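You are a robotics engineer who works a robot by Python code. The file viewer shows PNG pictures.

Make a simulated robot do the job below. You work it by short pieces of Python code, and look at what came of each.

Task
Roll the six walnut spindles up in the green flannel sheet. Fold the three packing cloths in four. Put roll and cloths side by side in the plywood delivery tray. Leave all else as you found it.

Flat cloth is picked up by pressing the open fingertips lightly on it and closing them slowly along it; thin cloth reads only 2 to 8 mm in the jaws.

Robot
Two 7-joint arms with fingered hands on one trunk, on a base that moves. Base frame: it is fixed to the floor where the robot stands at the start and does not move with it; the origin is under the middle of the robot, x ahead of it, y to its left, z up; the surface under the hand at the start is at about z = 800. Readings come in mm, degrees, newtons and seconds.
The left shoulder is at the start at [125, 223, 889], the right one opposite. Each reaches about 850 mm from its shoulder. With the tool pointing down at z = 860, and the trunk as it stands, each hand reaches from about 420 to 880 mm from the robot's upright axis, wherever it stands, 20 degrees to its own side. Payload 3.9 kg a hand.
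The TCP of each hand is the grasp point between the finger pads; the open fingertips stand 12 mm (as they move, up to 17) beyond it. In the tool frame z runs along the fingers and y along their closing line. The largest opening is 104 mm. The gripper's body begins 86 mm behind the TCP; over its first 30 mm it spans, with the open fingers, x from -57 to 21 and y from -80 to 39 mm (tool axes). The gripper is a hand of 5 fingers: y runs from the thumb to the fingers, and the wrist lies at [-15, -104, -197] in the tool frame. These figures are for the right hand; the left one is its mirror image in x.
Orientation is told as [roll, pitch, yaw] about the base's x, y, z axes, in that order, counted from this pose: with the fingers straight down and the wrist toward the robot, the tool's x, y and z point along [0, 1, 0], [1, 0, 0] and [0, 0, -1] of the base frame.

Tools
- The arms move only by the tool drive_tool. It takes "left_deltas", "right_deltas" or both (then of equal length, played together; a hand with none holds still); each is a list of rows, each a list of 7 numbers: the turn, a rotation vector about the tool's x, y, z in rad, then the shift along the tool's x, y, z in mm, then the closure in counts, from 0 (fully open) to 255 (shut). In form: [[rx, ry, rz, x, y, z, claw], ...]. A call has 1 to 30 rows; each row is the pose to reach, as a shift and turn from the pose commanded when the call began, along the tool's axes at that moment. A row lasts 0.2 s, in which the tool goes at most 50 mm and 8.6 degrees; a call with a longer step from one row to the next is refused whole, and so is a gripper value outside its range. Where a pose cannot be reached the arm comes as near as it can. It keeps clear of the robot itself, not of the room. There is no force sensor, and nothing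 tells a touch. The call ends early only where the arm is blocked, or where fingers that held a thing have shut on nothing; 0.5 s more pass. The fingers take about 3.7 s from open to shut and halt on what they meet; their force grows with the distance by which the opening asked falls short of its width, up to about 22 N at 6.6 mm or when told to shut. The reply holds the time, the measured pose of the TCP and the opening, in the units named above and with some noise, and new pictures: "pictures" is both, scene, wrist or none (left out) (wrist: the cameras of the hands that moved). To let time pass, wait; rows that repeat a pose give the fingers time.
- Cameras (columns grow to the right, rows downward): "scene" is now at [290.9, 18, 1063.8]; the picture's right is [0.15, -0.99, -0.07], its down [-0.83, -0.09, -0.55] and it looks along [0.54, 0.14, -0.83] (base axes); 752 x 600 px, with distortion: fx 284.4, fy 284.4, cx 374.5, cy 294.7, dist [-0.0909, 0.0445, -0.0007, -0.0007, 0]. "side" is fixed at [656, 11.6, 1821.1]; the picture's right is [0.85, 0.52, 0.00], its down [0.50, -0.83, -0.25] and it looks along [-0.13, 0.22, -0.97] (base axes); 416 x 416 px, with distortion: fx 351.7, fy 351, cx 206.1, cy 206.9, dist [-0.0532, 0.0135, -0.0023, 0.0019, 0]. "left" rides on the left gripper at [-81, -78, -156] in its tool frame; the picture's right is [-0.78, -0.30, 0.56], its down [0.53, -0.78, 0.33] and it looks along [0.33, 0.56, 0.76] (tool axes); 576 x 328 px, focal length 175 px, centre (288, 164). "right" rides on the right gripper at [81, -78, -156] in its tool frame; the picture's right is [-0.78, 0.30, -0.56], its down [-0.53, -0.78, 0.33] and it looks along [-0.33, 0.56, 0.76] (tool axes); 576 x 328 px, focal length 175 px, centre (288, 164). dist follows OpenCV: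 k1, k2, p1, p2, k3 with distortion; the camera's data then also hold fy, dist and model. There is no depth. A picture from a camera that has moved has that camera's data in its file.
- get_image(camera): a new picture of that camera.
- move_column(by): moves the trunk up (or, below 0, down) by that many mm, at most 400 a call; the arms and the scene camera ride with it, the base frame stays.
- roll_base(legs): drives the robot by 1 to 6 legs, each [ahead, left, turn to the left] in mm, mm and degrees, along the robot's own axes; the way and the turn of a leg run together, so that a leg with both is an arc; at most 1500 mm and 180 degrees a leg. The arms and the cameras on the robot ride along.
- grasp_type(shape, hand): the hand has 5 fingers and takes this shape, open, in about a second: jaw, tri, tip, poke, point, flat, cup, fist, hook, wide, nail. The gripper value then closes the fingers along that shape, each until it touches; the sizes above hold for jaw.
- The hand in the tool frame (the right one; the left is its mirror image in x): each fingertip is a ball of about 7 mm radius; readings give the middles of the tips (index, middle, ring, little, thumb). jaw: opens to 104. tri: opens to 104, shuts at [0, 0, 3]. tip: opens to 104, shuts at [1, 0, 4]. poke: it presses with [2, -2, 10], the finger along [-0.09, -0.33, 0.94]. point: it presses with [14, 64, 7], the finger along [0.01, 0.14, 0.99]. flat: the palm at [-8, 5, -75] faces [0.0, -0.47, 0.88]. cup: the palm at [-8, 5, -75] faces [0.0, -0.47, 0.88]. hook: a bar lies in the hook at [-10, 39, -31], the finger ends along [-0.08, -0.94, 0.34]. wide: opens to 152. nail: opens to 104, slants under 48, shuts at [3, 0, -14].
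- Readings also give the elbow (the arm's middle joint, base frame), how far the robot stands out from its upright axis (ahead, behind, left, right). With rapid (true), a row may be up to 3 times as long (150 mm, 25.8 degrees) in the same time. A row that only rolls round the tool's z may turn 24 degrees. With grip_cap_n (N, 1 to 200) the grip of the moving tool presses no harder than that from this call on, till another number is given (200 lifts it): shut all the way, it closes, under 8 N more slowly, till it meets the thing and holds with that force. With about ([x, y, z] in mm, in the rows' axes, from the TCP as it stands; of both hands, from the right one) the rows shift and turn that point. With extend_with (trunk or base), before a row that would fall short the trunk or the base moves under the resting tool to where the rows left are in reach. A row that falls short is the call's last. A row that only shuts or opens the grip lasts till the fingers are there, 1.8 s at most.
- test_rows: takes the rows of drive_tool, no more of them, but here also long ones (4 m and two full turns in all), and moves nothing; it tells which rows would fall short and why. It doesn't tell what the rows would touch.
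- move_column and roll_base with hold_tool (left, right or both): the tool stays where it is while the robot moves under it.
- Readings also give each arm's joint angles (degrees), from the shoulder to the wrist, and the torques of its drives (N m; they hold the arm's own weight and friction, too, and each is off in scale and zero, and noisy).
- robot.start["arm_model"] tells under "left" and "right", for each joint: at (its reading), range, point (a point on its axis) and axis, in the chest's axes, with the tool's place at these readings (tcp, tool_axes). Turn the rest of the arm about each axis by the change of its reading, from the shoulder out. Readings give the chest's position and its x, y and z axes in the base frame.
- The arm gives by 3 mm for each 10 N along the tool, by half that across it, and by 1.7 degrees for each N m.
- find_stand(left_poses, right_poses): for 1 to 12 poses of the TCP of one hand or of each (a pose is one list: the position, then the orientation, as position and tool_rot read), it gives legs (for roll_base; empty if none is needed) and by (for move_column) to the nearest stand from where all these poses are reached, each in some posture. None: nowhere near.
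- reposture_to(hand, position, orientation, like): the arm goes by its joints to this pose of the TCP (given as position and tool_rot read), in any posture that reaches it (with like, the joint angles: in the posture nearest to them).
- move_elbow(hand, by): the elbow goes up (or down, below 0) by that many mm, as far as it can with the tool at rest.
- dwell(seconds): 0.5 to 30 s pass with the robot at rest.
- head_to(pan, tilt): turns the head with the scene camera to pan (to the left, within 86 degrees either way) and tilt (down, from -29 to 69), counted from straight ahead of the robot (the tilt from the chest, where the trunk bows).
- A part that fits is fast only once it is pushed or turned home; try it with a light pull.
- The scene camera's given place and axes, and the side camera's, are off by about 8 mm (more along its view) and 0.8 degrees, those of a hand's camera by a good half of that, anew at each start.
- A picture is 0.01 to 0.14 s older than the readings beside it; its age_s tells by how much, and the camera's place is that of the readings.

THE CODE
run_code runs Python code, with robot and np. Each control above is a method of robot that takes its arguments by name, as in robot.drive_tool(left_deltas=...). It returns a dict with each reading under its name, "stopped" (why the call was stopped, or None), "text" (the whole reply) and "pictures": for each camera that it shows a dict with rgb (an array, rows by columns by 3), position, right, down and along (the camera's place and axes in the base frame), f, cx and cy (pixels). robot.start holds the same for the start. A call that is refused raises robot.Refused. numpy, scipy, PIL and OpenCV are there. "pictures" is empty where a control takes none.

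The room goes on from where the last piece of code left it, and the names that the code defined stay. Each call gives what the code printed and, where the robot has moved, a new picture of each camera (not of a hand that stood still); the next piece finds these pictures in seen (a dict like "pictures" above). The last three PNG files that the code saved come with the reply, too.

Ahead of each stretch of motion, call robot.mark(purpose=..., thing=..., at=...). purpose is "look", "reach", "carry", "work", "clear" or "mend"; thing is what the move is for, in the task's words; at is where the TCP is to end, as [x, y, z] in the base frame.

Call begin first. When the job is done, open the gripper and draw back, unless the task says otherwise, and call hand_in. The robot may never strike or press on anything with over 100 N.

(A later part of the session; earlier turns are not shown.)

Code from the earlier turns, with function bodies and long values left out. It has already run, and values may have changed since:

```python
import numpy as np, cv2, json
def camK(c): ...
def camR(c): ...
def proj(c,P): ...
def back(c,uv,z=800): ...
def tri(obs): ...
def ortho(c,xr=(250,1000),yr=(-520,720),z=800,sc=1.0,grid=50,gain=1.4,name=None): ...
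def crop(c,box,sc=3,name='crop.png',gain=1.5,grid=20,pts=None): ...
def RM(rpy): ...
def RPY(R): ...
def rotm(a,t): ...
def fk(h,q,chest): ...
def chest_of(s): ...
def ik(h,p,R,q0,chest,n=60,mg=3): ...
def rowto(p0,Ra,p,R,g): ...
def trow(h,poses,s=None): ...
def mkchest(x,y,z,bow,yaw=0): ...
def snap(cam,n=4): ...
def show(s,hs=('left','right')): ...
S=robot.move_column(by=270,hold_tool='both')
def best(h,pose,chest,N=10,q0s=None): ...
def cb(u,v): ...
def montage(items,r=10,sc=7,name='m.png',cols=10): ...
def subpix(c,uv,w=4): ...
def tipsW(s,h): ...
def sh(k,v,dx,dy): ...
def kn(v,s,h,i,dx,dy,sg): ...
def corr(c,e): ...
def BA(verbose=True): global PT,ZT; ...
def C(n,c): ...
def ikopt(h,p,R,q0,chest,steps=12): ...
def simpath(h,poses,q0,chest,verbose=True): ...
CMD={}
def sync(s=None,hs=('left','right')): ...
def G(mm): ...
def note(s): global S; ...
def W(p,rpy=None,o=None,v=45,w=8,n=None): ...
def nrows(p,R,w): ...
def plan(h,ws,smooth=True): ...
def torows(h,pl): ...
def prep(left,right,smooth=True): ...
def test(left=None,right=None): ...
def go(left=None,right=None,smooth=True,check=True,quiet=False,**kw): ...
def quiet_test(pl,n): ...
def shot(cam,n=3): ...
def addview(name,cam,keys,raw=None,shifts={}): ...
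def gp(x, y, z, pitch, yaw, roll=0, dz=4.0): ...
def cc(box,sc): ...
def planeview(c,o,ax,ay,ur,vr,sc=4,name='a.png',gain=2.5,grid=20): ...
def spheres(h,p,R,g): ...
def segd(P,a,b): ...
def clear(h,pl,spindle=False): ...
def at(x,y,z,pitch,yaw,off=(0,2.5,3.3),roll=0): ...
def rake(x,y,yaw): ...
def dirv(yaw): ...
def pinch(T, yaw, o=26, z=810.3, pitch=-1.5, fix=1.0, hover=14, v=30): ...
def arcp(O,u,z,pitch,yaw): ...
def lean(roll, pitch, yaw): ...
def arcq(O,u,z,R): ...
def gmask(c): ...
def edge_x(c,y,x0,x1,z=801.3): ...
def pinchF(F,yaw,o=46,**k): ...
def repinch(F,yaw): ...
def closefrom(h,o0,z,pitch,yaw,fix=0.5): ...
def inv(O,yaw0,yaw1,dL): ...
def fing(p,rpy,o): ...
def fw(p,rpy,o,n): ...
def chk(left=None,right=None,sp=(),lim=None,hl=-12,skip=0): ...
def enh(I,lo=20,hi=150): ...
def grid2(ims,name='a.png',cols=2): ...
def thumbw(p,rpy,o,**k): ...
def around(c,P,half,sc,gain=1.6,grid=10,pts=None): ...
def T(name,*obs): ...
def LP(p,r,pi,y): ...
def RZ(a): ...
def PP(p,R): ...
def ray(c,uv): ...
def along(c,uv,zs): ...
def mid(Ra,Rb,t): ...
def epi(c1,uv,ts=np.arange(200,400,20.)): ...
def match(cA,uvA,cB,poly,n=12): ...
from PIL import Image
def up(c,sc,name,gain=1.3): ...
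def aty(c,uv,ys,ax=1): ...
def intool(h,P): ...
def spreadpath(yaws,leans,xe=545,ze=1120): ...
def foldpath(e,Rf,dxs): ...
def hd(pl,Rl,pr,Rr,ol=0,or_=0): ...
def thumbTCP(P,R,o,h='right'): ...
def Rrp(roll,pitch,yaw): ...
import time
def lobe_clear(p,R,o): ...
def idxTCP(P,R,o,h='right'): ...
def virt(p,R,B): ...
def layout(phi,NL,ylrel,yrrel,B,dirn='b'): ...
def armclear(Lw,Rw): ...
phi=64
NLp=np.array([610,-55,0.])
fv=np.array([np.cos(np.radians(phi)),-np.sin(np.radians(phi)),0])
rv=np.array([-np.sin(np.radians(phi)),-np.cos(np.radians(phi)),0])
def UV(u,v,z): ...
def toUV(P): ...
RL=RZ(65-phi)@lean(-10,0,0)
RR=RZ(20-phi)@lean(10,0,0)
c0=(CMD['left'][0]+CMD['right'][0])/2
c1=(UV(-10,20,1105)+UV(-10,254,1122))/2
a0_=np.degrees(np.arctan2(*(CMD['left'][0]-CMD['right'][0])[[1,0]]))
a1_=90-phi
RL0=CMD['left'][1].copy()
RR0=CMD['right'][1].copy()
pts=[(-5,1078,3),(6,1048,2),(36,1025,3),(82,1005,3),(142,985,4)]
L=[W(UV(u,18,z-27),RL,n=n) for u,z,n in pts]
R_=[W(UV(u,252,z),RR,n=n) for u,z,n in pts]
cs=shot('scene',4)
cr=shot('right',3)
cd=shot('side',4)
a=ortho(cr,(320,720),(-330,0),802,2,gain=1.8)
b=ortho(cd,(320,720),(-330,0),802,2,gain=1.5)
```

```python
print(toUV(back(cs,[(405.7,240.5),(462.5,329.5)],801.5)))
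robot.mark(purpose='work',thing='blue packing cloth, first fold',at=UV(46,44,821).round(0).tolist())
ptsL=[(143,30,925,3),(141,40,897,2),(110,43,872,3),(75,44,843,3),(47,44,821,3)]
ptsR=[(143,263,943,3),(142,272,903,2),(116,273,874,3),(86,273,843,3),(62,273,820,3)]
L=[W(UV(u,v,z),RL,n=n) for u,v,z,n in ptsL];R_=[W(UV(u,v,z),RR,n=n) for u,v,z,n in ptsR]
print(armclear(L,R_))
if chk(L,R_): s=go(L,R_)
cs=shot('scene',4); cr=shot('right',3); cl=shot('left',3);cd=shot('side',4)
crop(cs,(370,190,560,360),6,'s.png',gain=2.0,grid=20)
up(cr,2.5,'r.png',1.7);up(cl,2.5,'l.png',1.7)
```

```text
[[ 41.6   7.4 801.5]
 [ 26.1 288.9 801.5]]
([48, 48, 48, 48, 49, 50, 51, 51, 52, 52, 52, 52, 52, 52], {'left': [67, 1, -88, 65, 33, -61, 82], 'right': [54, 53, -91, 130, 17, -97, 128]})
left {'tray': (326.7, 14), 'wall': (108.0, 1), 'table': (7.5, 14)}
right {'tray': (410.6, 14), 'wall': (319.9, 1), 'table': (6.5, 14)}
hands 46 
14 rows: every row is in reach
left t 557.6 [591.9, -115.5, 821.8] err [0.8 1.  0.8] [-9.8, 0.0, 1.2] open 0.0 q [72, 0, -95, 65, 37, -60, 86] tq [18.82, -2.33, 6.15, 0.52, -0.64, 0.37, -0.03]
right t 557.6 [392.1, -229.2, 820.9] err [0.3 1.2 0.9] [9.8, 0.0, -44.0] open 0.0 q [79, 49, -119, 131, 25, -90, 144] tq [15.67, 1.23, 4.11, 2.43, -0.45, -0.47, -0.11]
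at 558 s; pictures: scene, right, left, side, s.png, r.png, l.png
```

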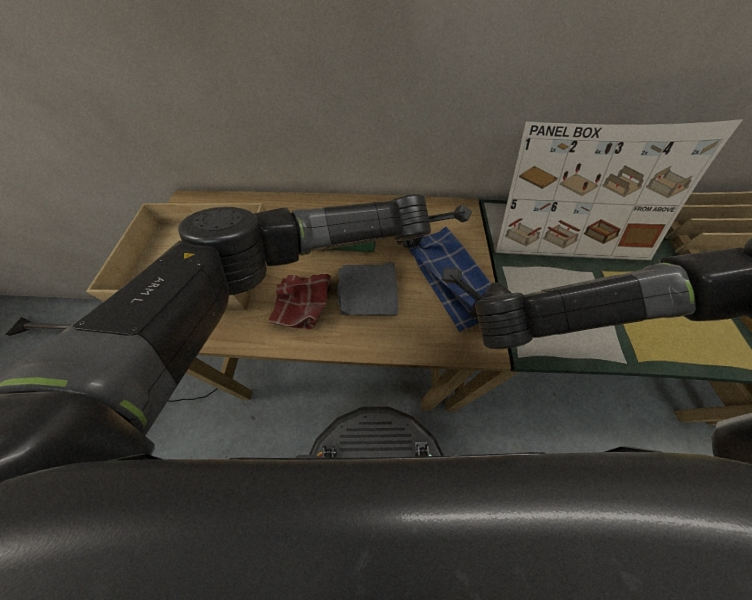

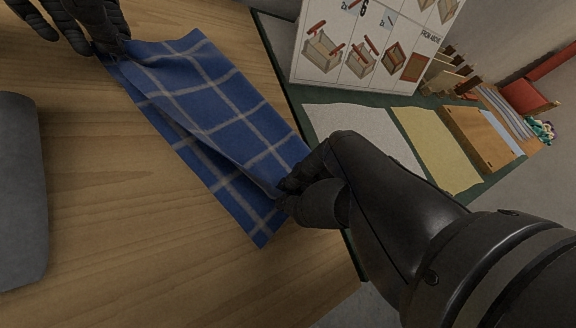

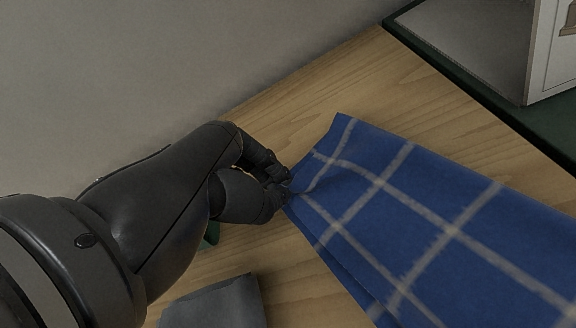

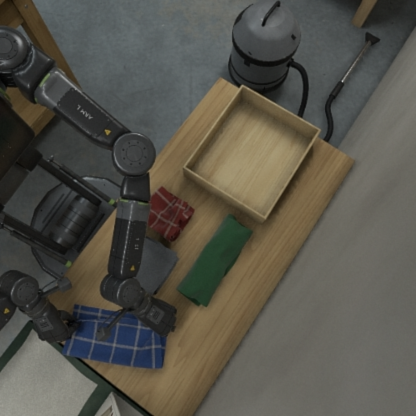

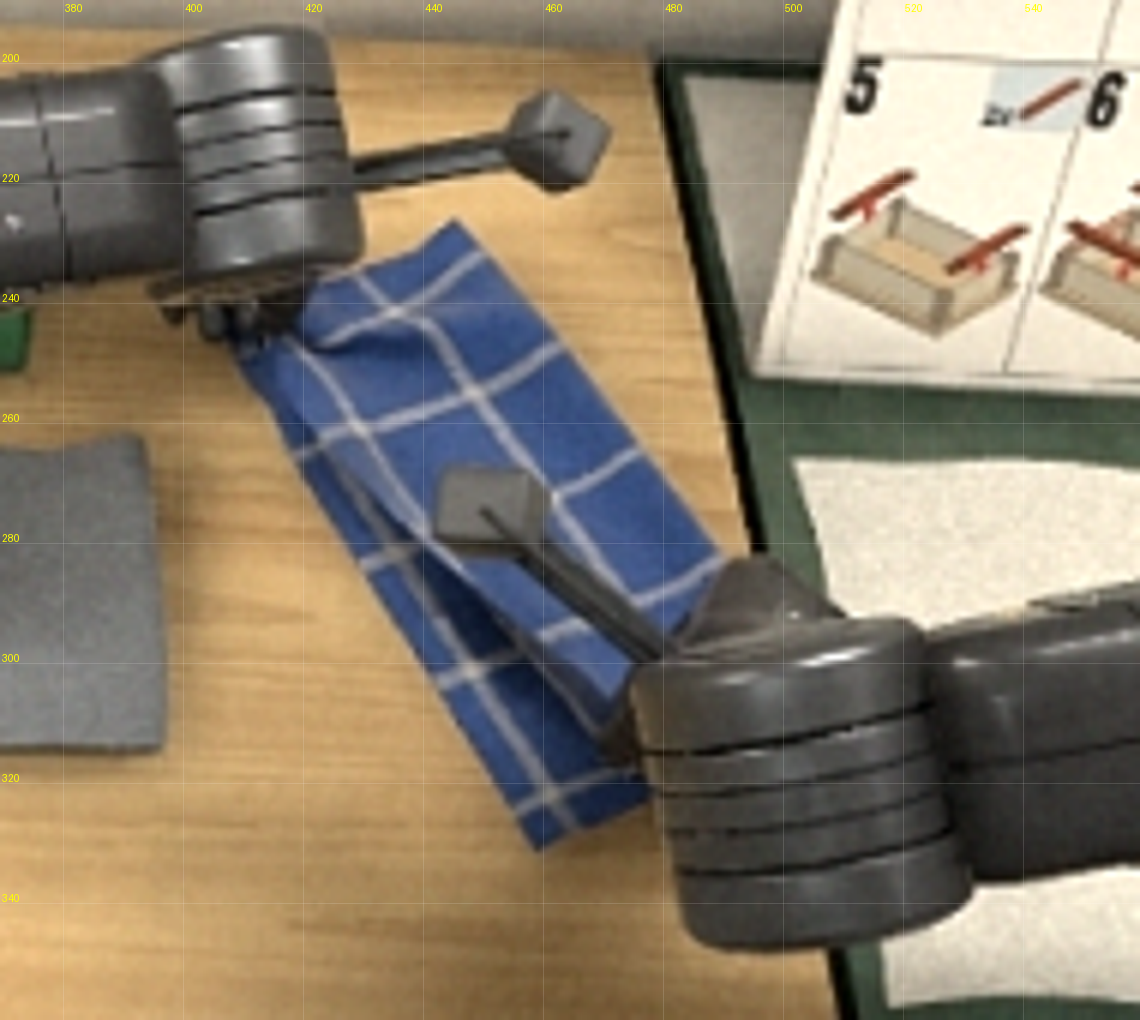

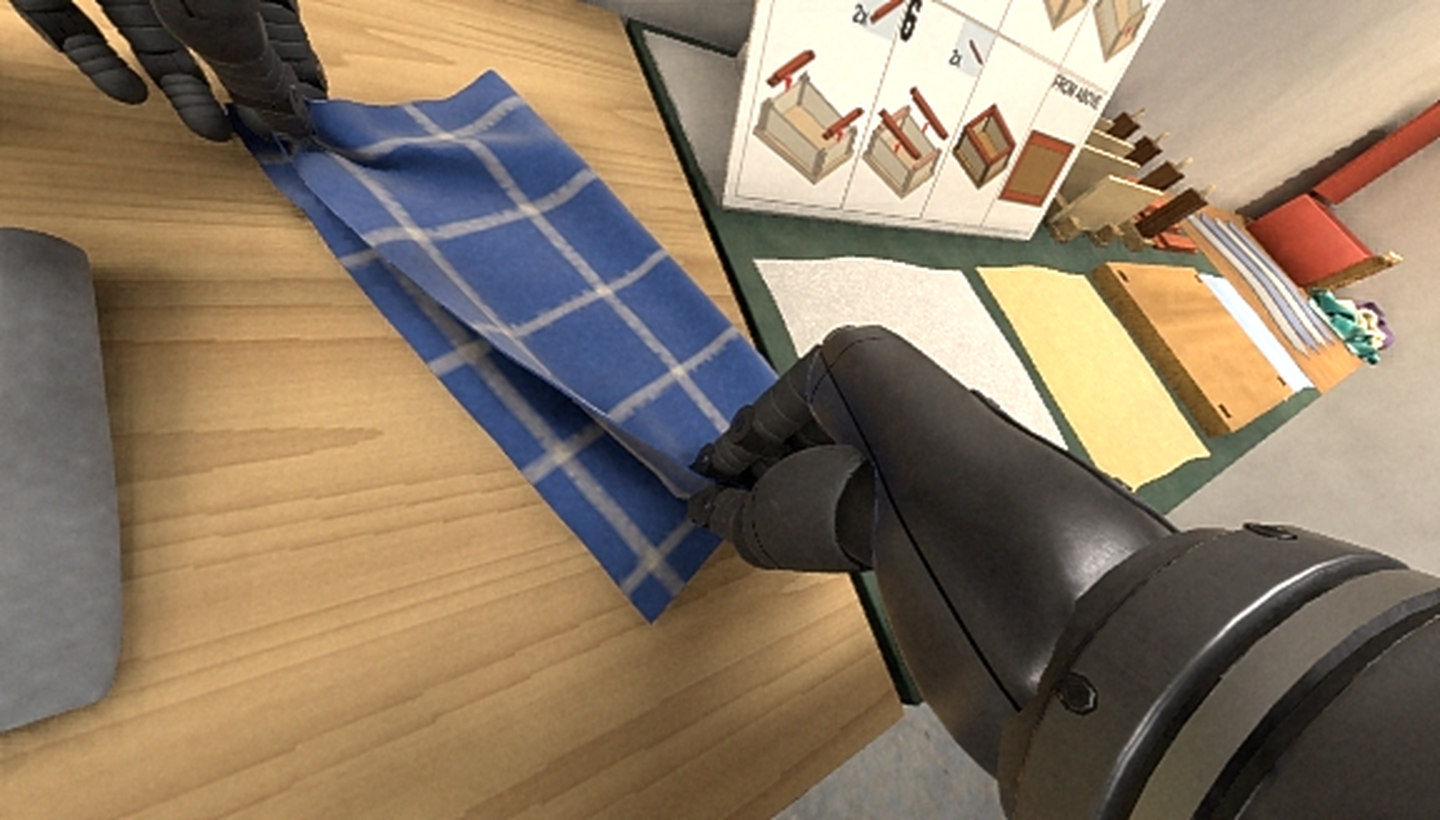

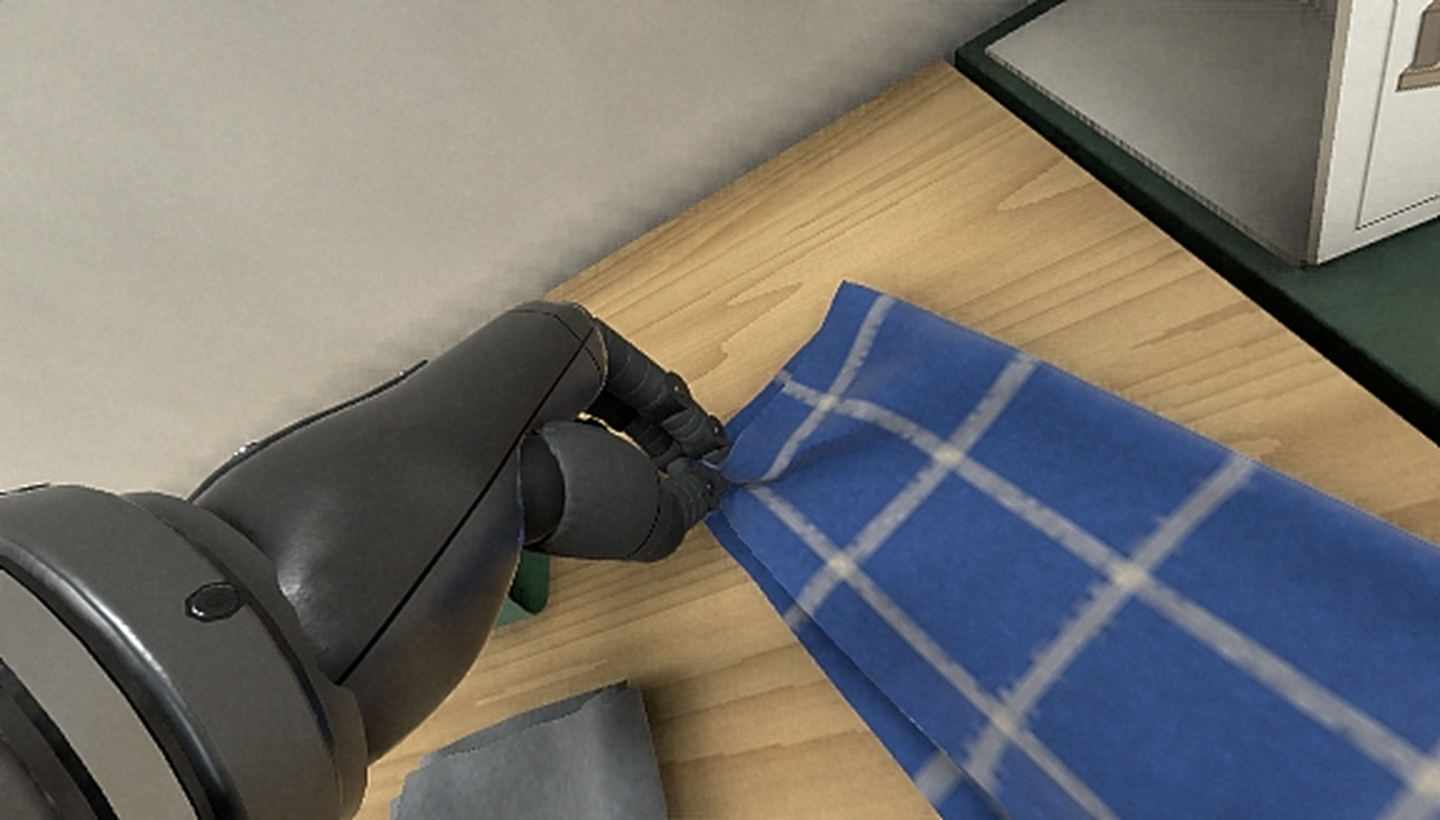

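```python
cs=shot('scene');cd=shot('side');cl_=shot('left');cr_=shot('right')
up(cs,2,'a.png',1.4)
grid2([Image.fromarray(np.clip(c['rgb']*1.5,0,255).astype(np.uint8)).resize((1152,656),Image.LANCZOS) for c in (cl_,cr_)],'b.png',cols=1)
ortho(cd,xr=(250,900),yr=(-450,720),z=803,sc=1.3,name='c.png')
print(S['text'])
print(fv,rv)
```

```text
t: 557.6
left_position: [591.9, -115.5, 821.8]
left_tool_rot: [-9.8, 0.0, 1.2]
left_opening: 0.0
left_shape: jaw
left_fingertips: [[-6.4, 5.6, 4.0], [12.6, 7.0, 5.0], [28.0, 1.7, 0.9], [43.1, 3.4, -11.8], [2.4, 2.3, -1.0]]
left_joint angles: [71.7, 0.2, -95.2, 65.4, 37.3, -59.5, 86.4]
left_joint torques: [18.82, -2.33, 6.15, 0.52, -0.64, 0.37, -0.03]
left_elbow: [357.0, 197.0, 1086.0]
right_position: [392.1, -229.2, 820.9]
right_tool_rot: [9.8, 0.0, -44.0]
right_opening: 0.0
right_shape: jaw
right_fingertips: [[6.5, 4.2, 4.4], [-11.0, 1.3, 4.2], [-27.3, 0.0, 1.0], [-42.0, 2.6, -12.1], [-0.4, -2.9, 3.4]]
right_joint angles: [78.8, 49.0, -119.4, 130.7, 24.7, -90.4, 144.3]
right_joint torques: [15.67, 1.23, 4.11, 2.43, -0.45, -0.47, -0.11]
right_elbow: [269.0, -466.0, 1139.0]
left joints allow a turn about the tool's z of: [40.0, -50.0]
right joints allow a turn about the tool's z of: [50.0, -360.0]
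trunk travel left (down, up): [-312.0, 80.0]
robot x, y, heading: [28.2, -12.2, -0.2]
stands out: [610.0, 360.0, 280.0, 530.0]
chest position: [10.2, -8.9, 1198.4]
chest axes: [[0.9997, 0.0002, -0.0252], [-0.0001, 1.0, 0.0014], [0.0252, -0.0014, 0.9997]]
head pan, tilt: [0.0, 58.0]
[ 0.43837115 -0.89879405  0.        ] [-0.89879405 -0.43837115  0.        ]
at 558 s; pictures: a.png, b.png, c.png
```

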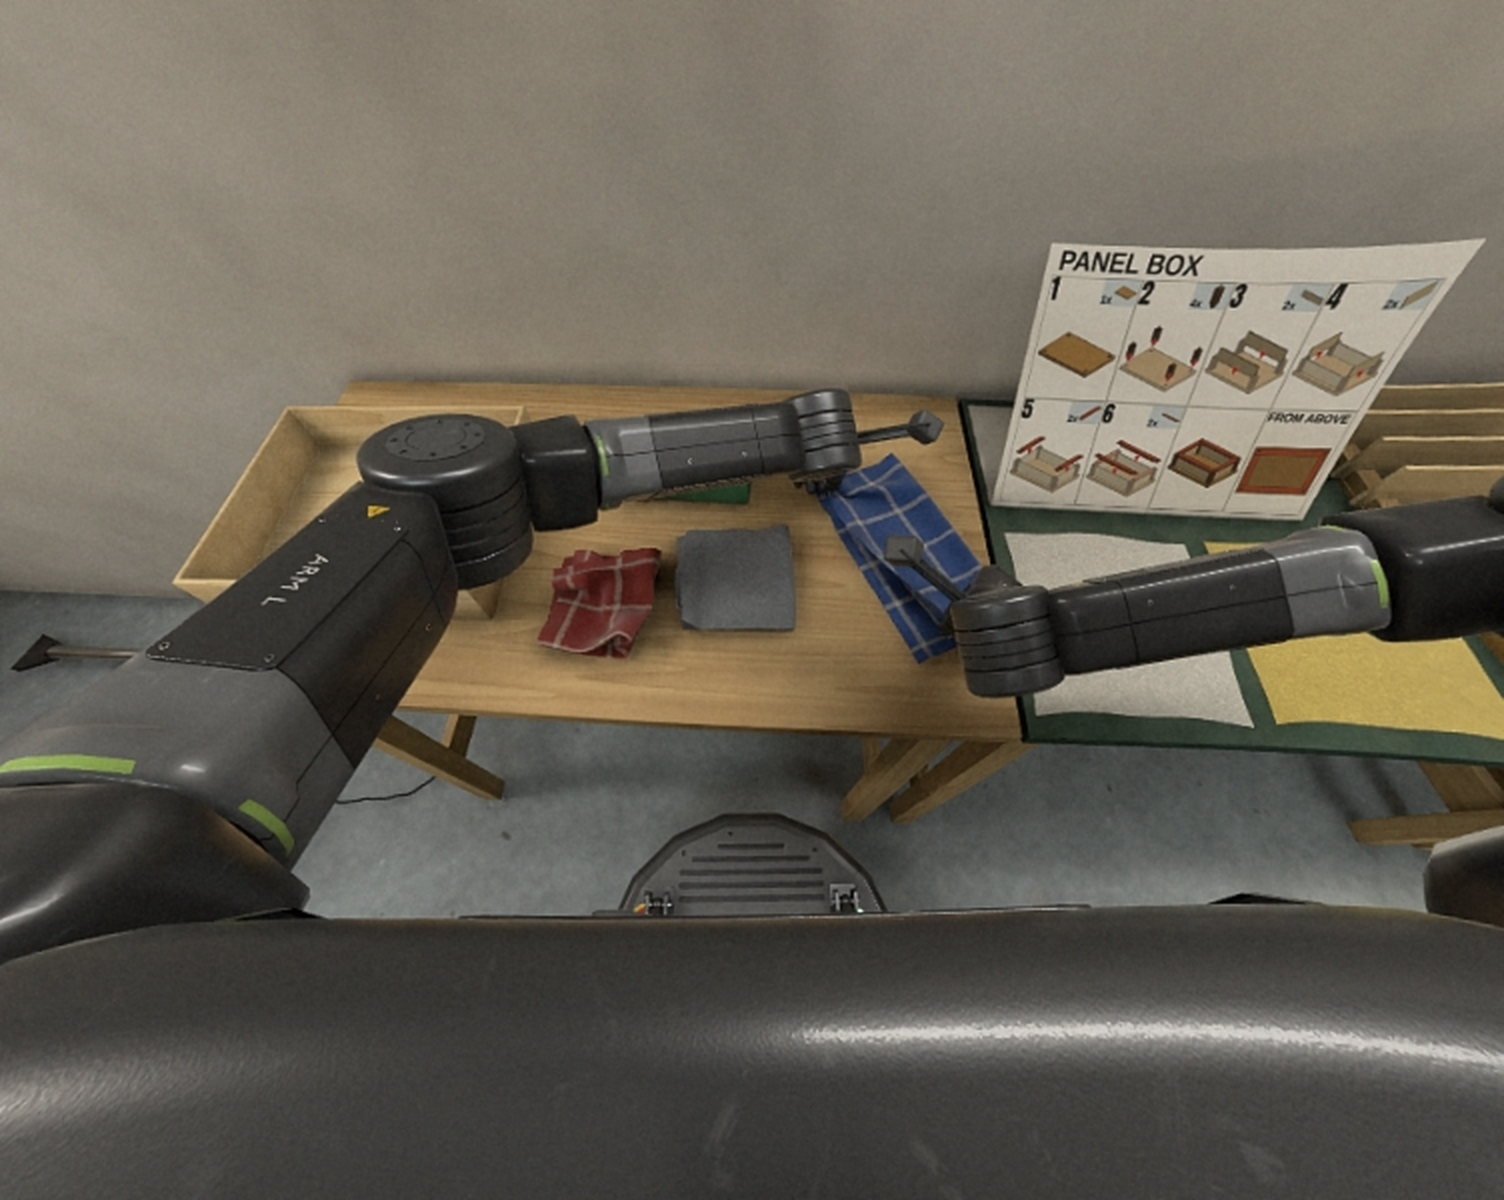

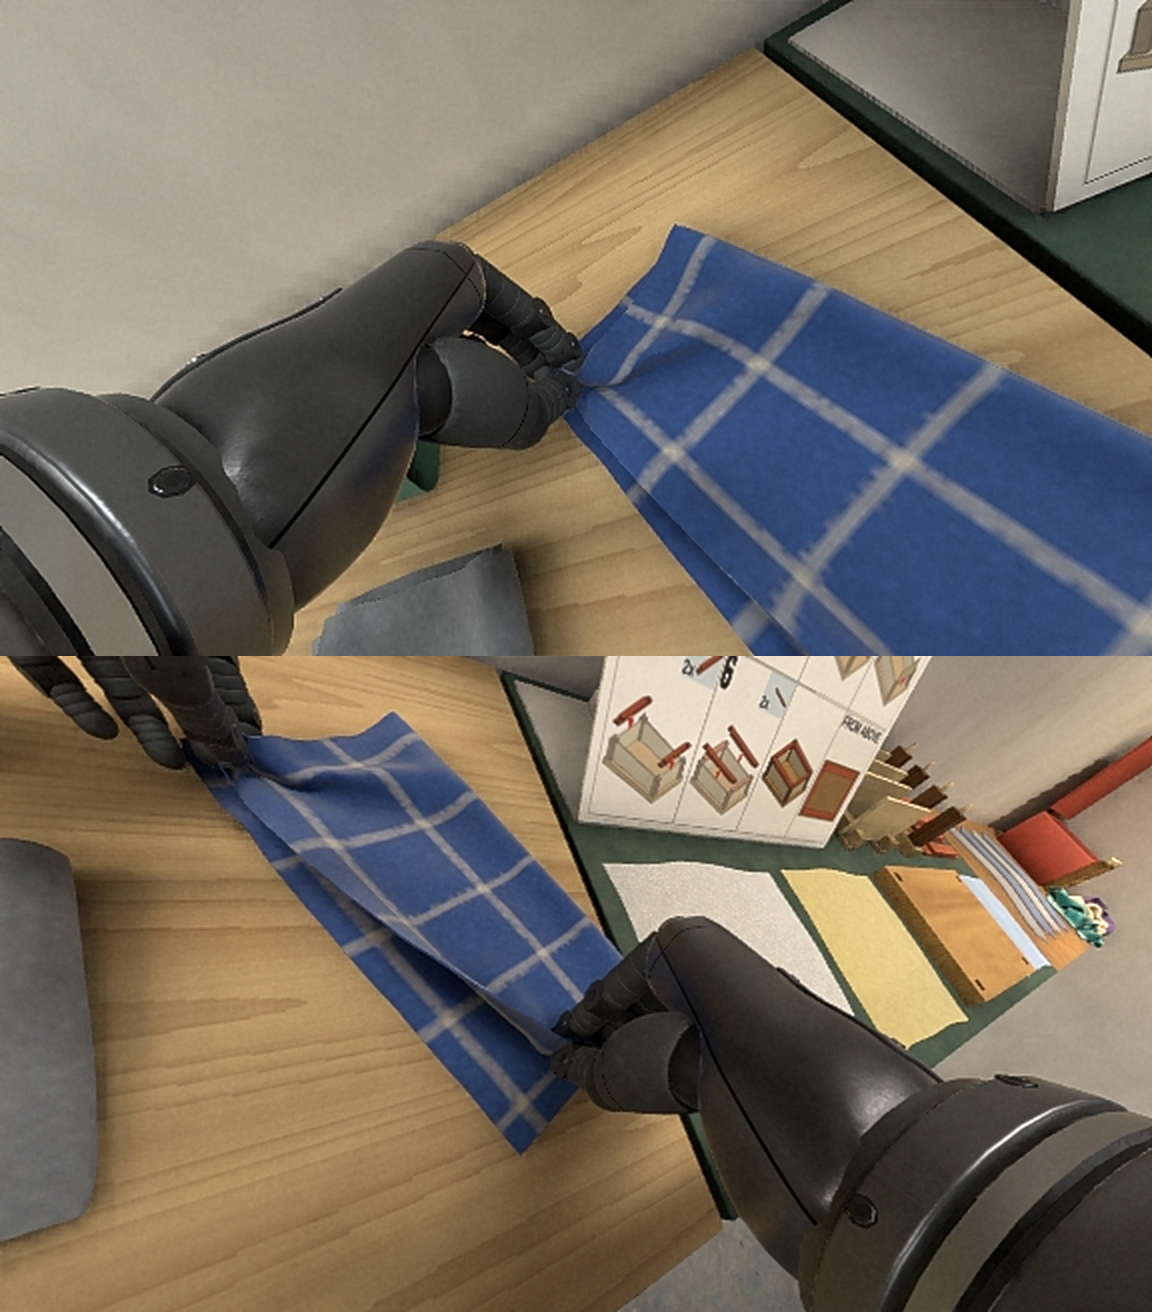

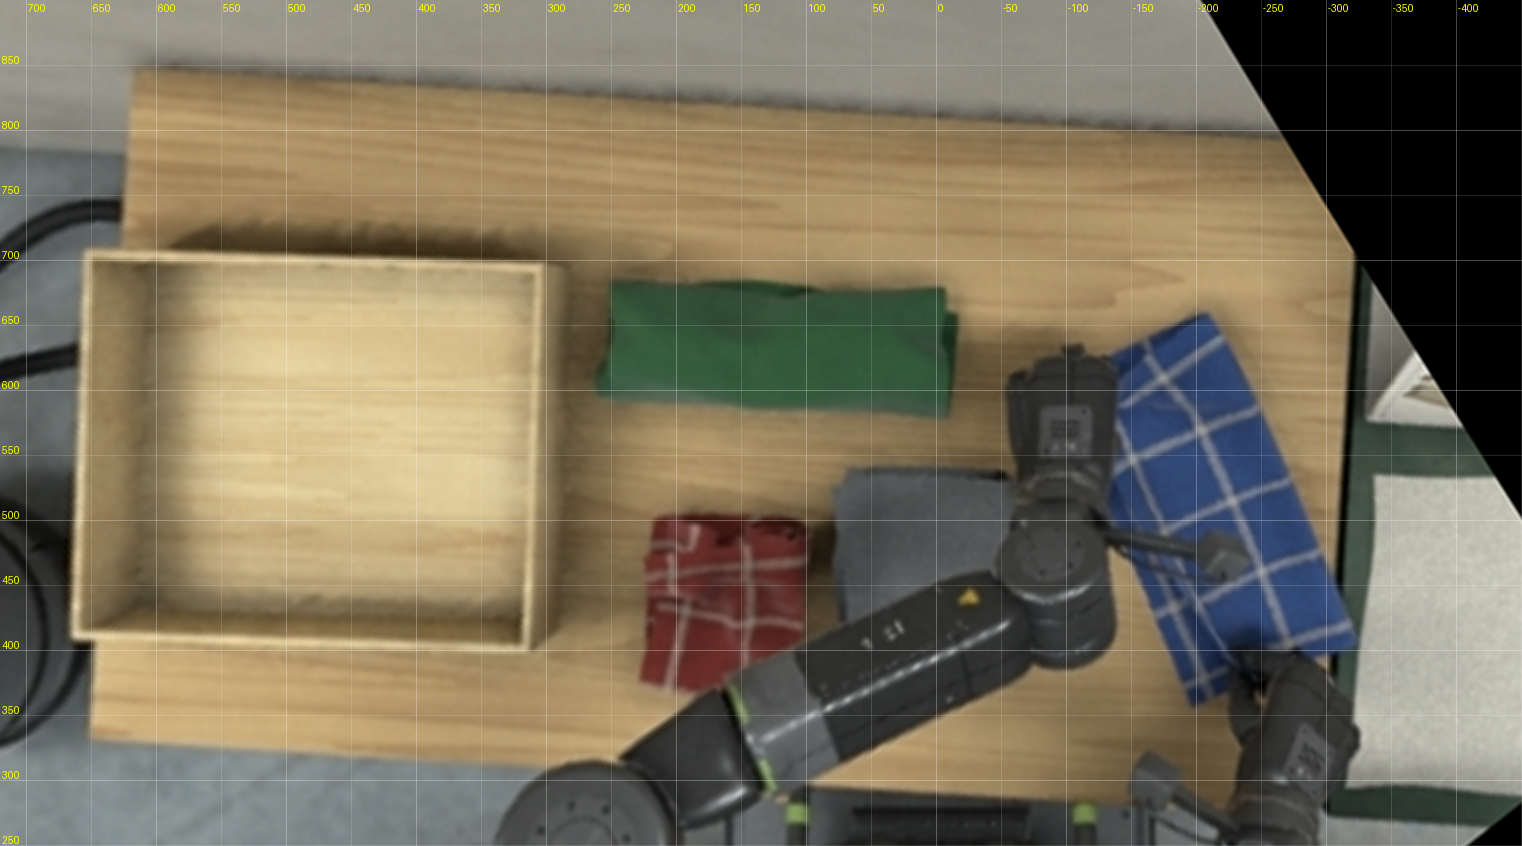

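```python
PL=CMD['left'][0];PR=CMD['right'][0]
ims=[around(cl_,PL,45,8,gain=2.0),around(cr_,PL,45,8,gain=2.0),around(cr_,PR,45,8,gain=2.0),around(cs,PL,30,12,gain=2.0)]
grid2(ims,'a.png')
print(toUV(tipsW(S,'left')));print(toUV(tipsW(S,'right')))
```

```text
[[ 55.1  40.6 818.9]
 [ 38.9  31.6 814.7]
 [ 22.2  29.7 816.1]
 [  7.5  21.  826.1]
 [ 45.1  39.6 822.4]]
[[ 62.5 264.1 817.7]
 [ 65.7 281.3 814.9]
 [ 70.2 297.3 815.3]
 [ 78.4 312.1 825.7]
 [ 58.3 273.  817.5]]
at 558 s; pictures: a.png
```

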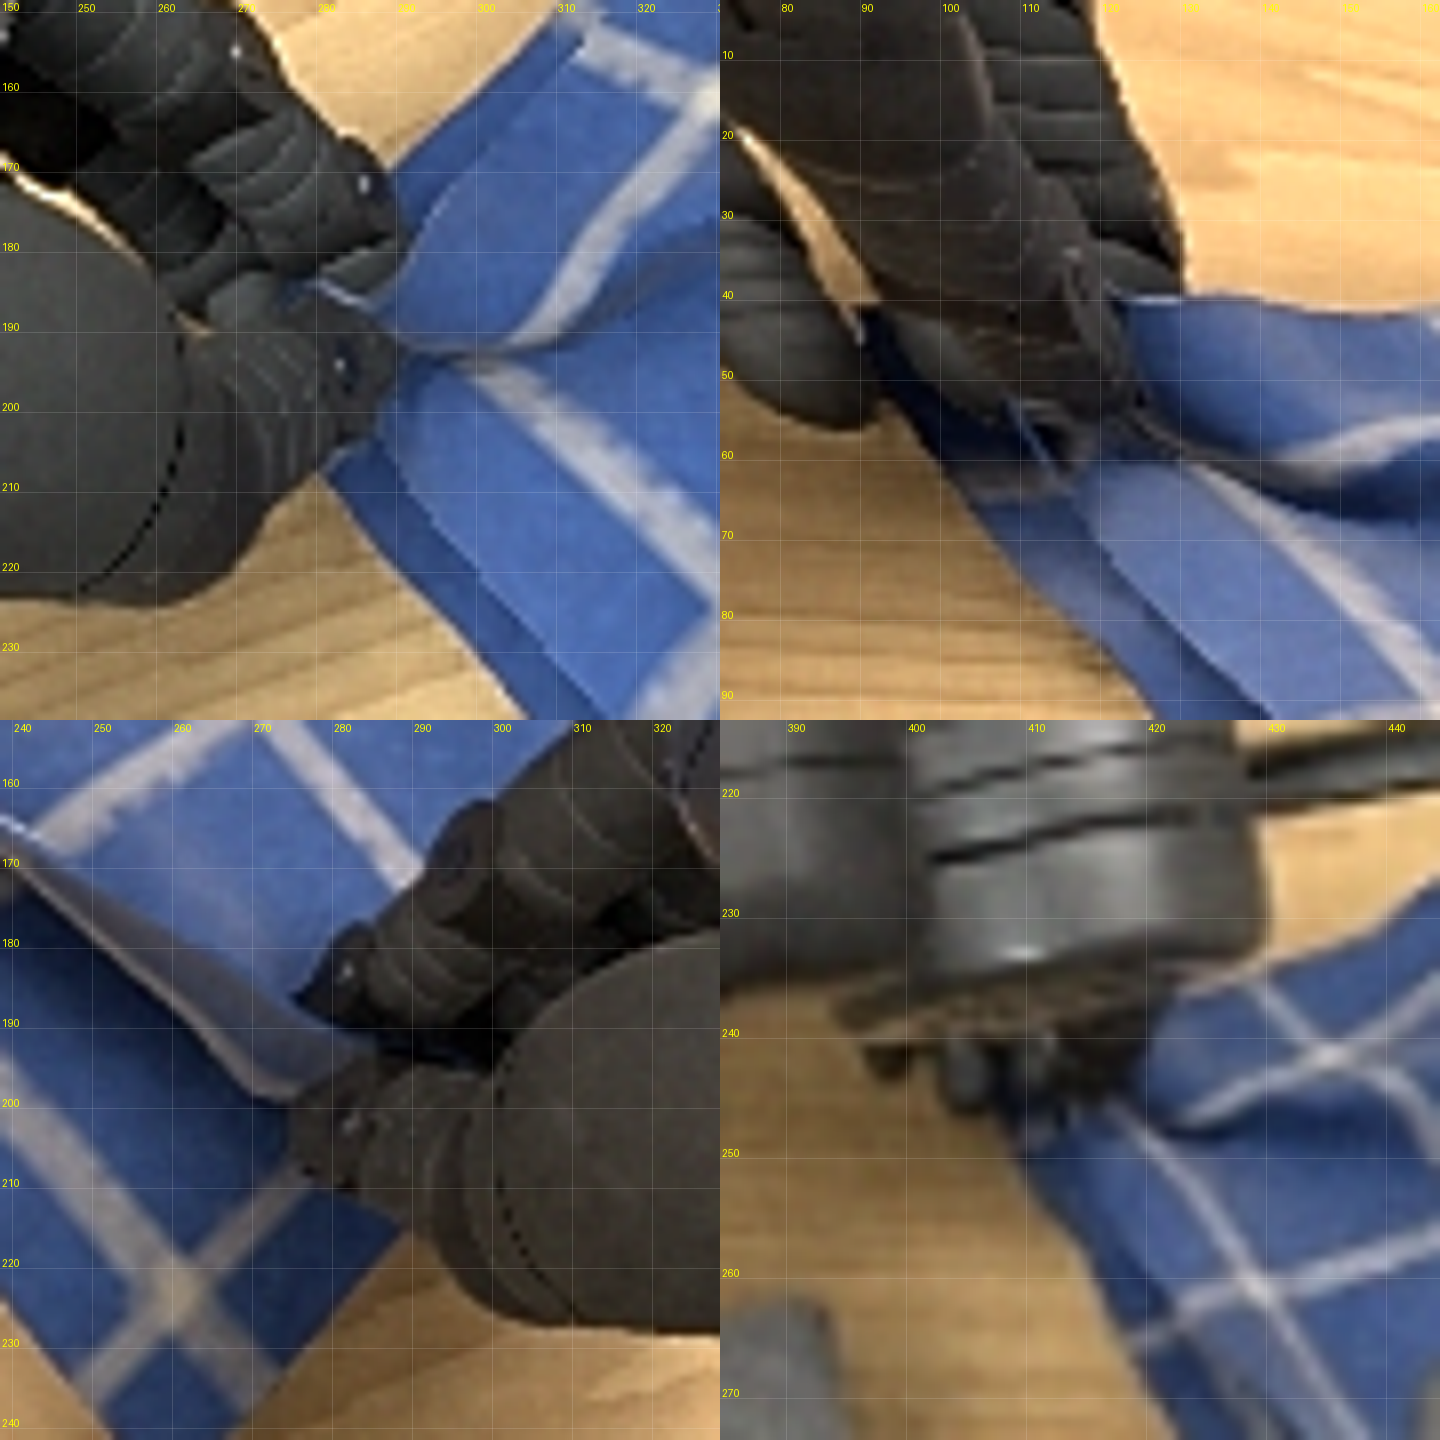

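```python
L=[W(UV(47,42,822),RL,o=12,n=3),W(UV(45,34,822),RL,o=24,n=3)]
R_=[W(UV(62,273,820.3),RR,o=16,n=3),W(UV(48,274,820.3),RR,o=20,n=3)]
print(chk(L,R_))
robot.mark(purpose='work',thing='blue packing cloth: lay the hem of the first fold',at=UV(15,275,821).tolist())
s=go(L,R_)
cl_=shot('left');cr_=shot('right')
PL=CMD['left'][0];PR=CMD['right'][0]
ims=[around(cl_,PL,60,6,gain=2.0),around(cr_,PL,60,6,gain=2.0),around(cr_,PR,60,6,gain=2.0)]
grid2(ims,'a.png')
```

```text
left {'tray': (320.5, 6), 'wall': (160.3, 6), 'table': (7.6, 1)}
right {'tray': (400.0, 6), 'wall': (371.9, 3), 'table': (6.5, 1)}
hands 46 
6 rows: every row is in reach
True
left t 559.9 [600.2, -110.4, 822.5] err [ 1.  -0.   0.5] [-9.9, 0.0, 1.1] open 23.4 q [72, 0, -95, 64, 38, -58, 85] tq [18.58, -1.69, 6.06, 0.57, -0.64, 0.43, 0.0]
right t 559.9 [385.5, -217.8, 820.3] err [0.7 0.5 0. ] [9.8, 0.0, -44.1] open 21.1 q [78, 47, -119, 131, 25, -93, 146] tq [15.62, 0.93, 4.15, 3.42, -0.65, -0.74, -0.02]
at 560 s; pictures: scene, right, left, side, a.png
```

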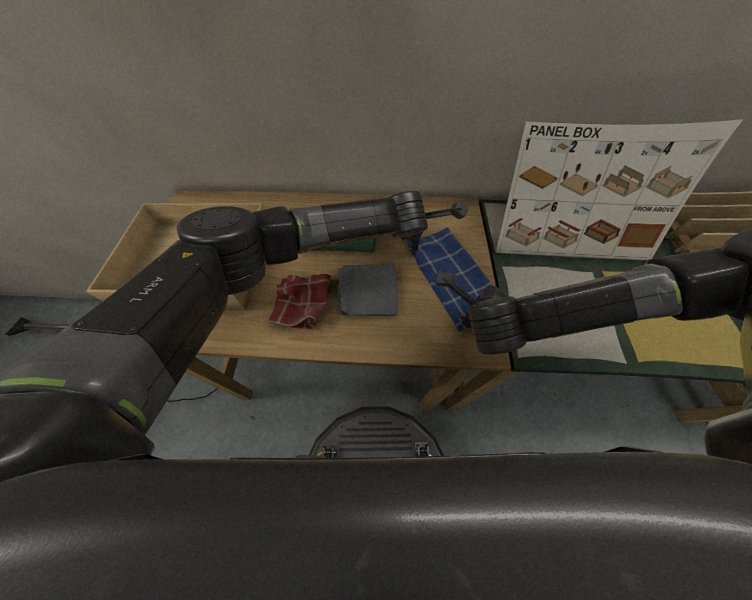

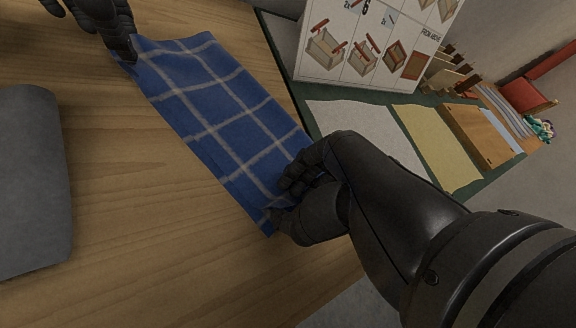

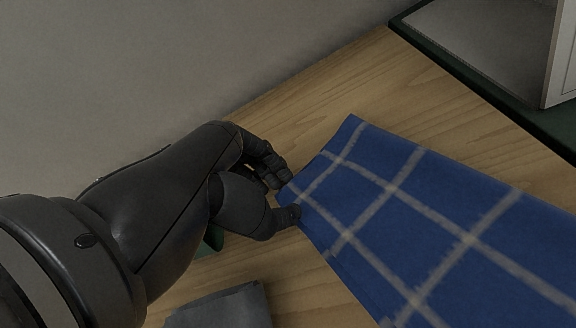

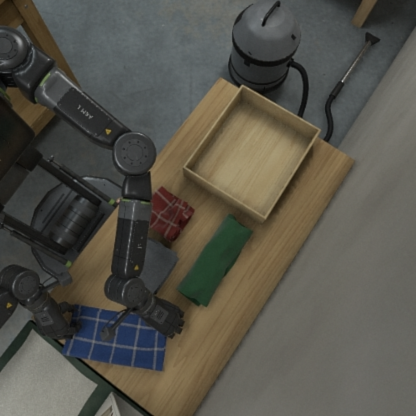

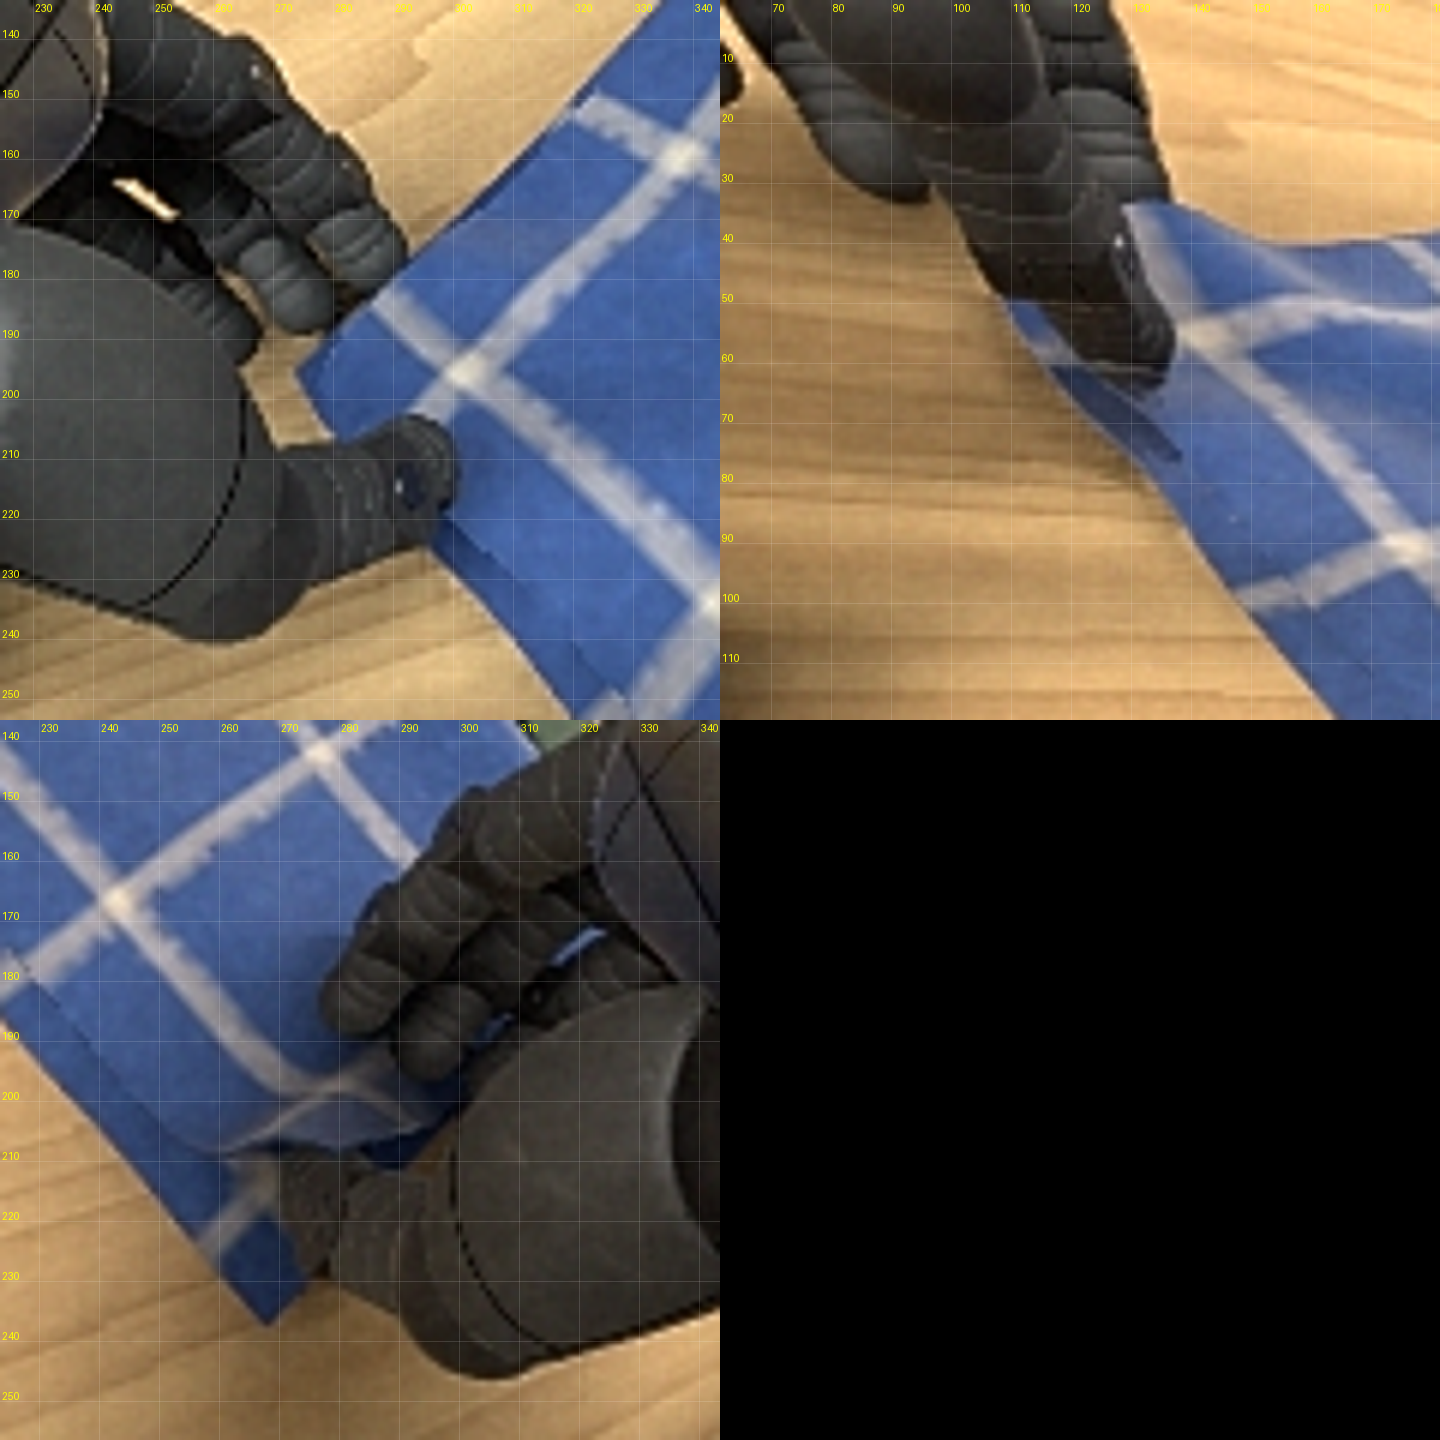

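```python
RL2=RZ(8)@lean(-3,0,0);RR2=RZ(-30)@lean(3,0,0)
L=[W(UV(44,24,823),RL,o=30,n=2),W(UV(50,24,838),mid(RL,RL2,0.5),o=36,n=3),W(UV(62,48,838),RL2,o=40,n=3)]
R_=[W(UV(30,275,820.5),RR,o=28,n=3),W(UV(30,273,838),mid(RR,RR2,0.5),o=36,n=2),W(UV(60,250,838),RR2,o=40,n=3)]
print(chk(L,R_))
s=go(L,R_)
cl_=shot('left');cr_=shot('right');cd=shot('side');cs=shot('scene')
grid2([Image.fromarray(np.clip(c['rgb']*1.6,0,255).astype(np.uint8)).resize((1152,656),Image.LANCZOS) for c in (cl_,cr_)],'b.png',cols=1)
```

```text
left {'tray': (315.1, 2), 'wall': (145.1, 5), 'table': (8.7, 1)}
right {'tray': (384.2, 5), 'wall': (339.1, 8), 'table': (6.8, 1)}
hands 30 
8 rows: every row is in reach
True
left t 561.9 [594.7, -131.2, 839.5] err [0.7 0.6 1.5] [-3.1, -0.2, 7.9] open 39.8 q [74, -8, -95, 57, 39, -70, 87] tq [18.81, -1.85, 5.39, 0.69, -0.78, 0.24, 0.0]
right t 561.9 [412.4, -218.3, 838.3] err [0.8 0.2 0.3] [3.0, 0.2, -30.2] open 40.3 q [86, 47, -120, 129, 30, -85, 128] tq [17.89, 0.3, 4.94, 1.76, -0.6, -0.48, -0.05]
at 562 s; pictures: scene, right, left, side, b.png
```

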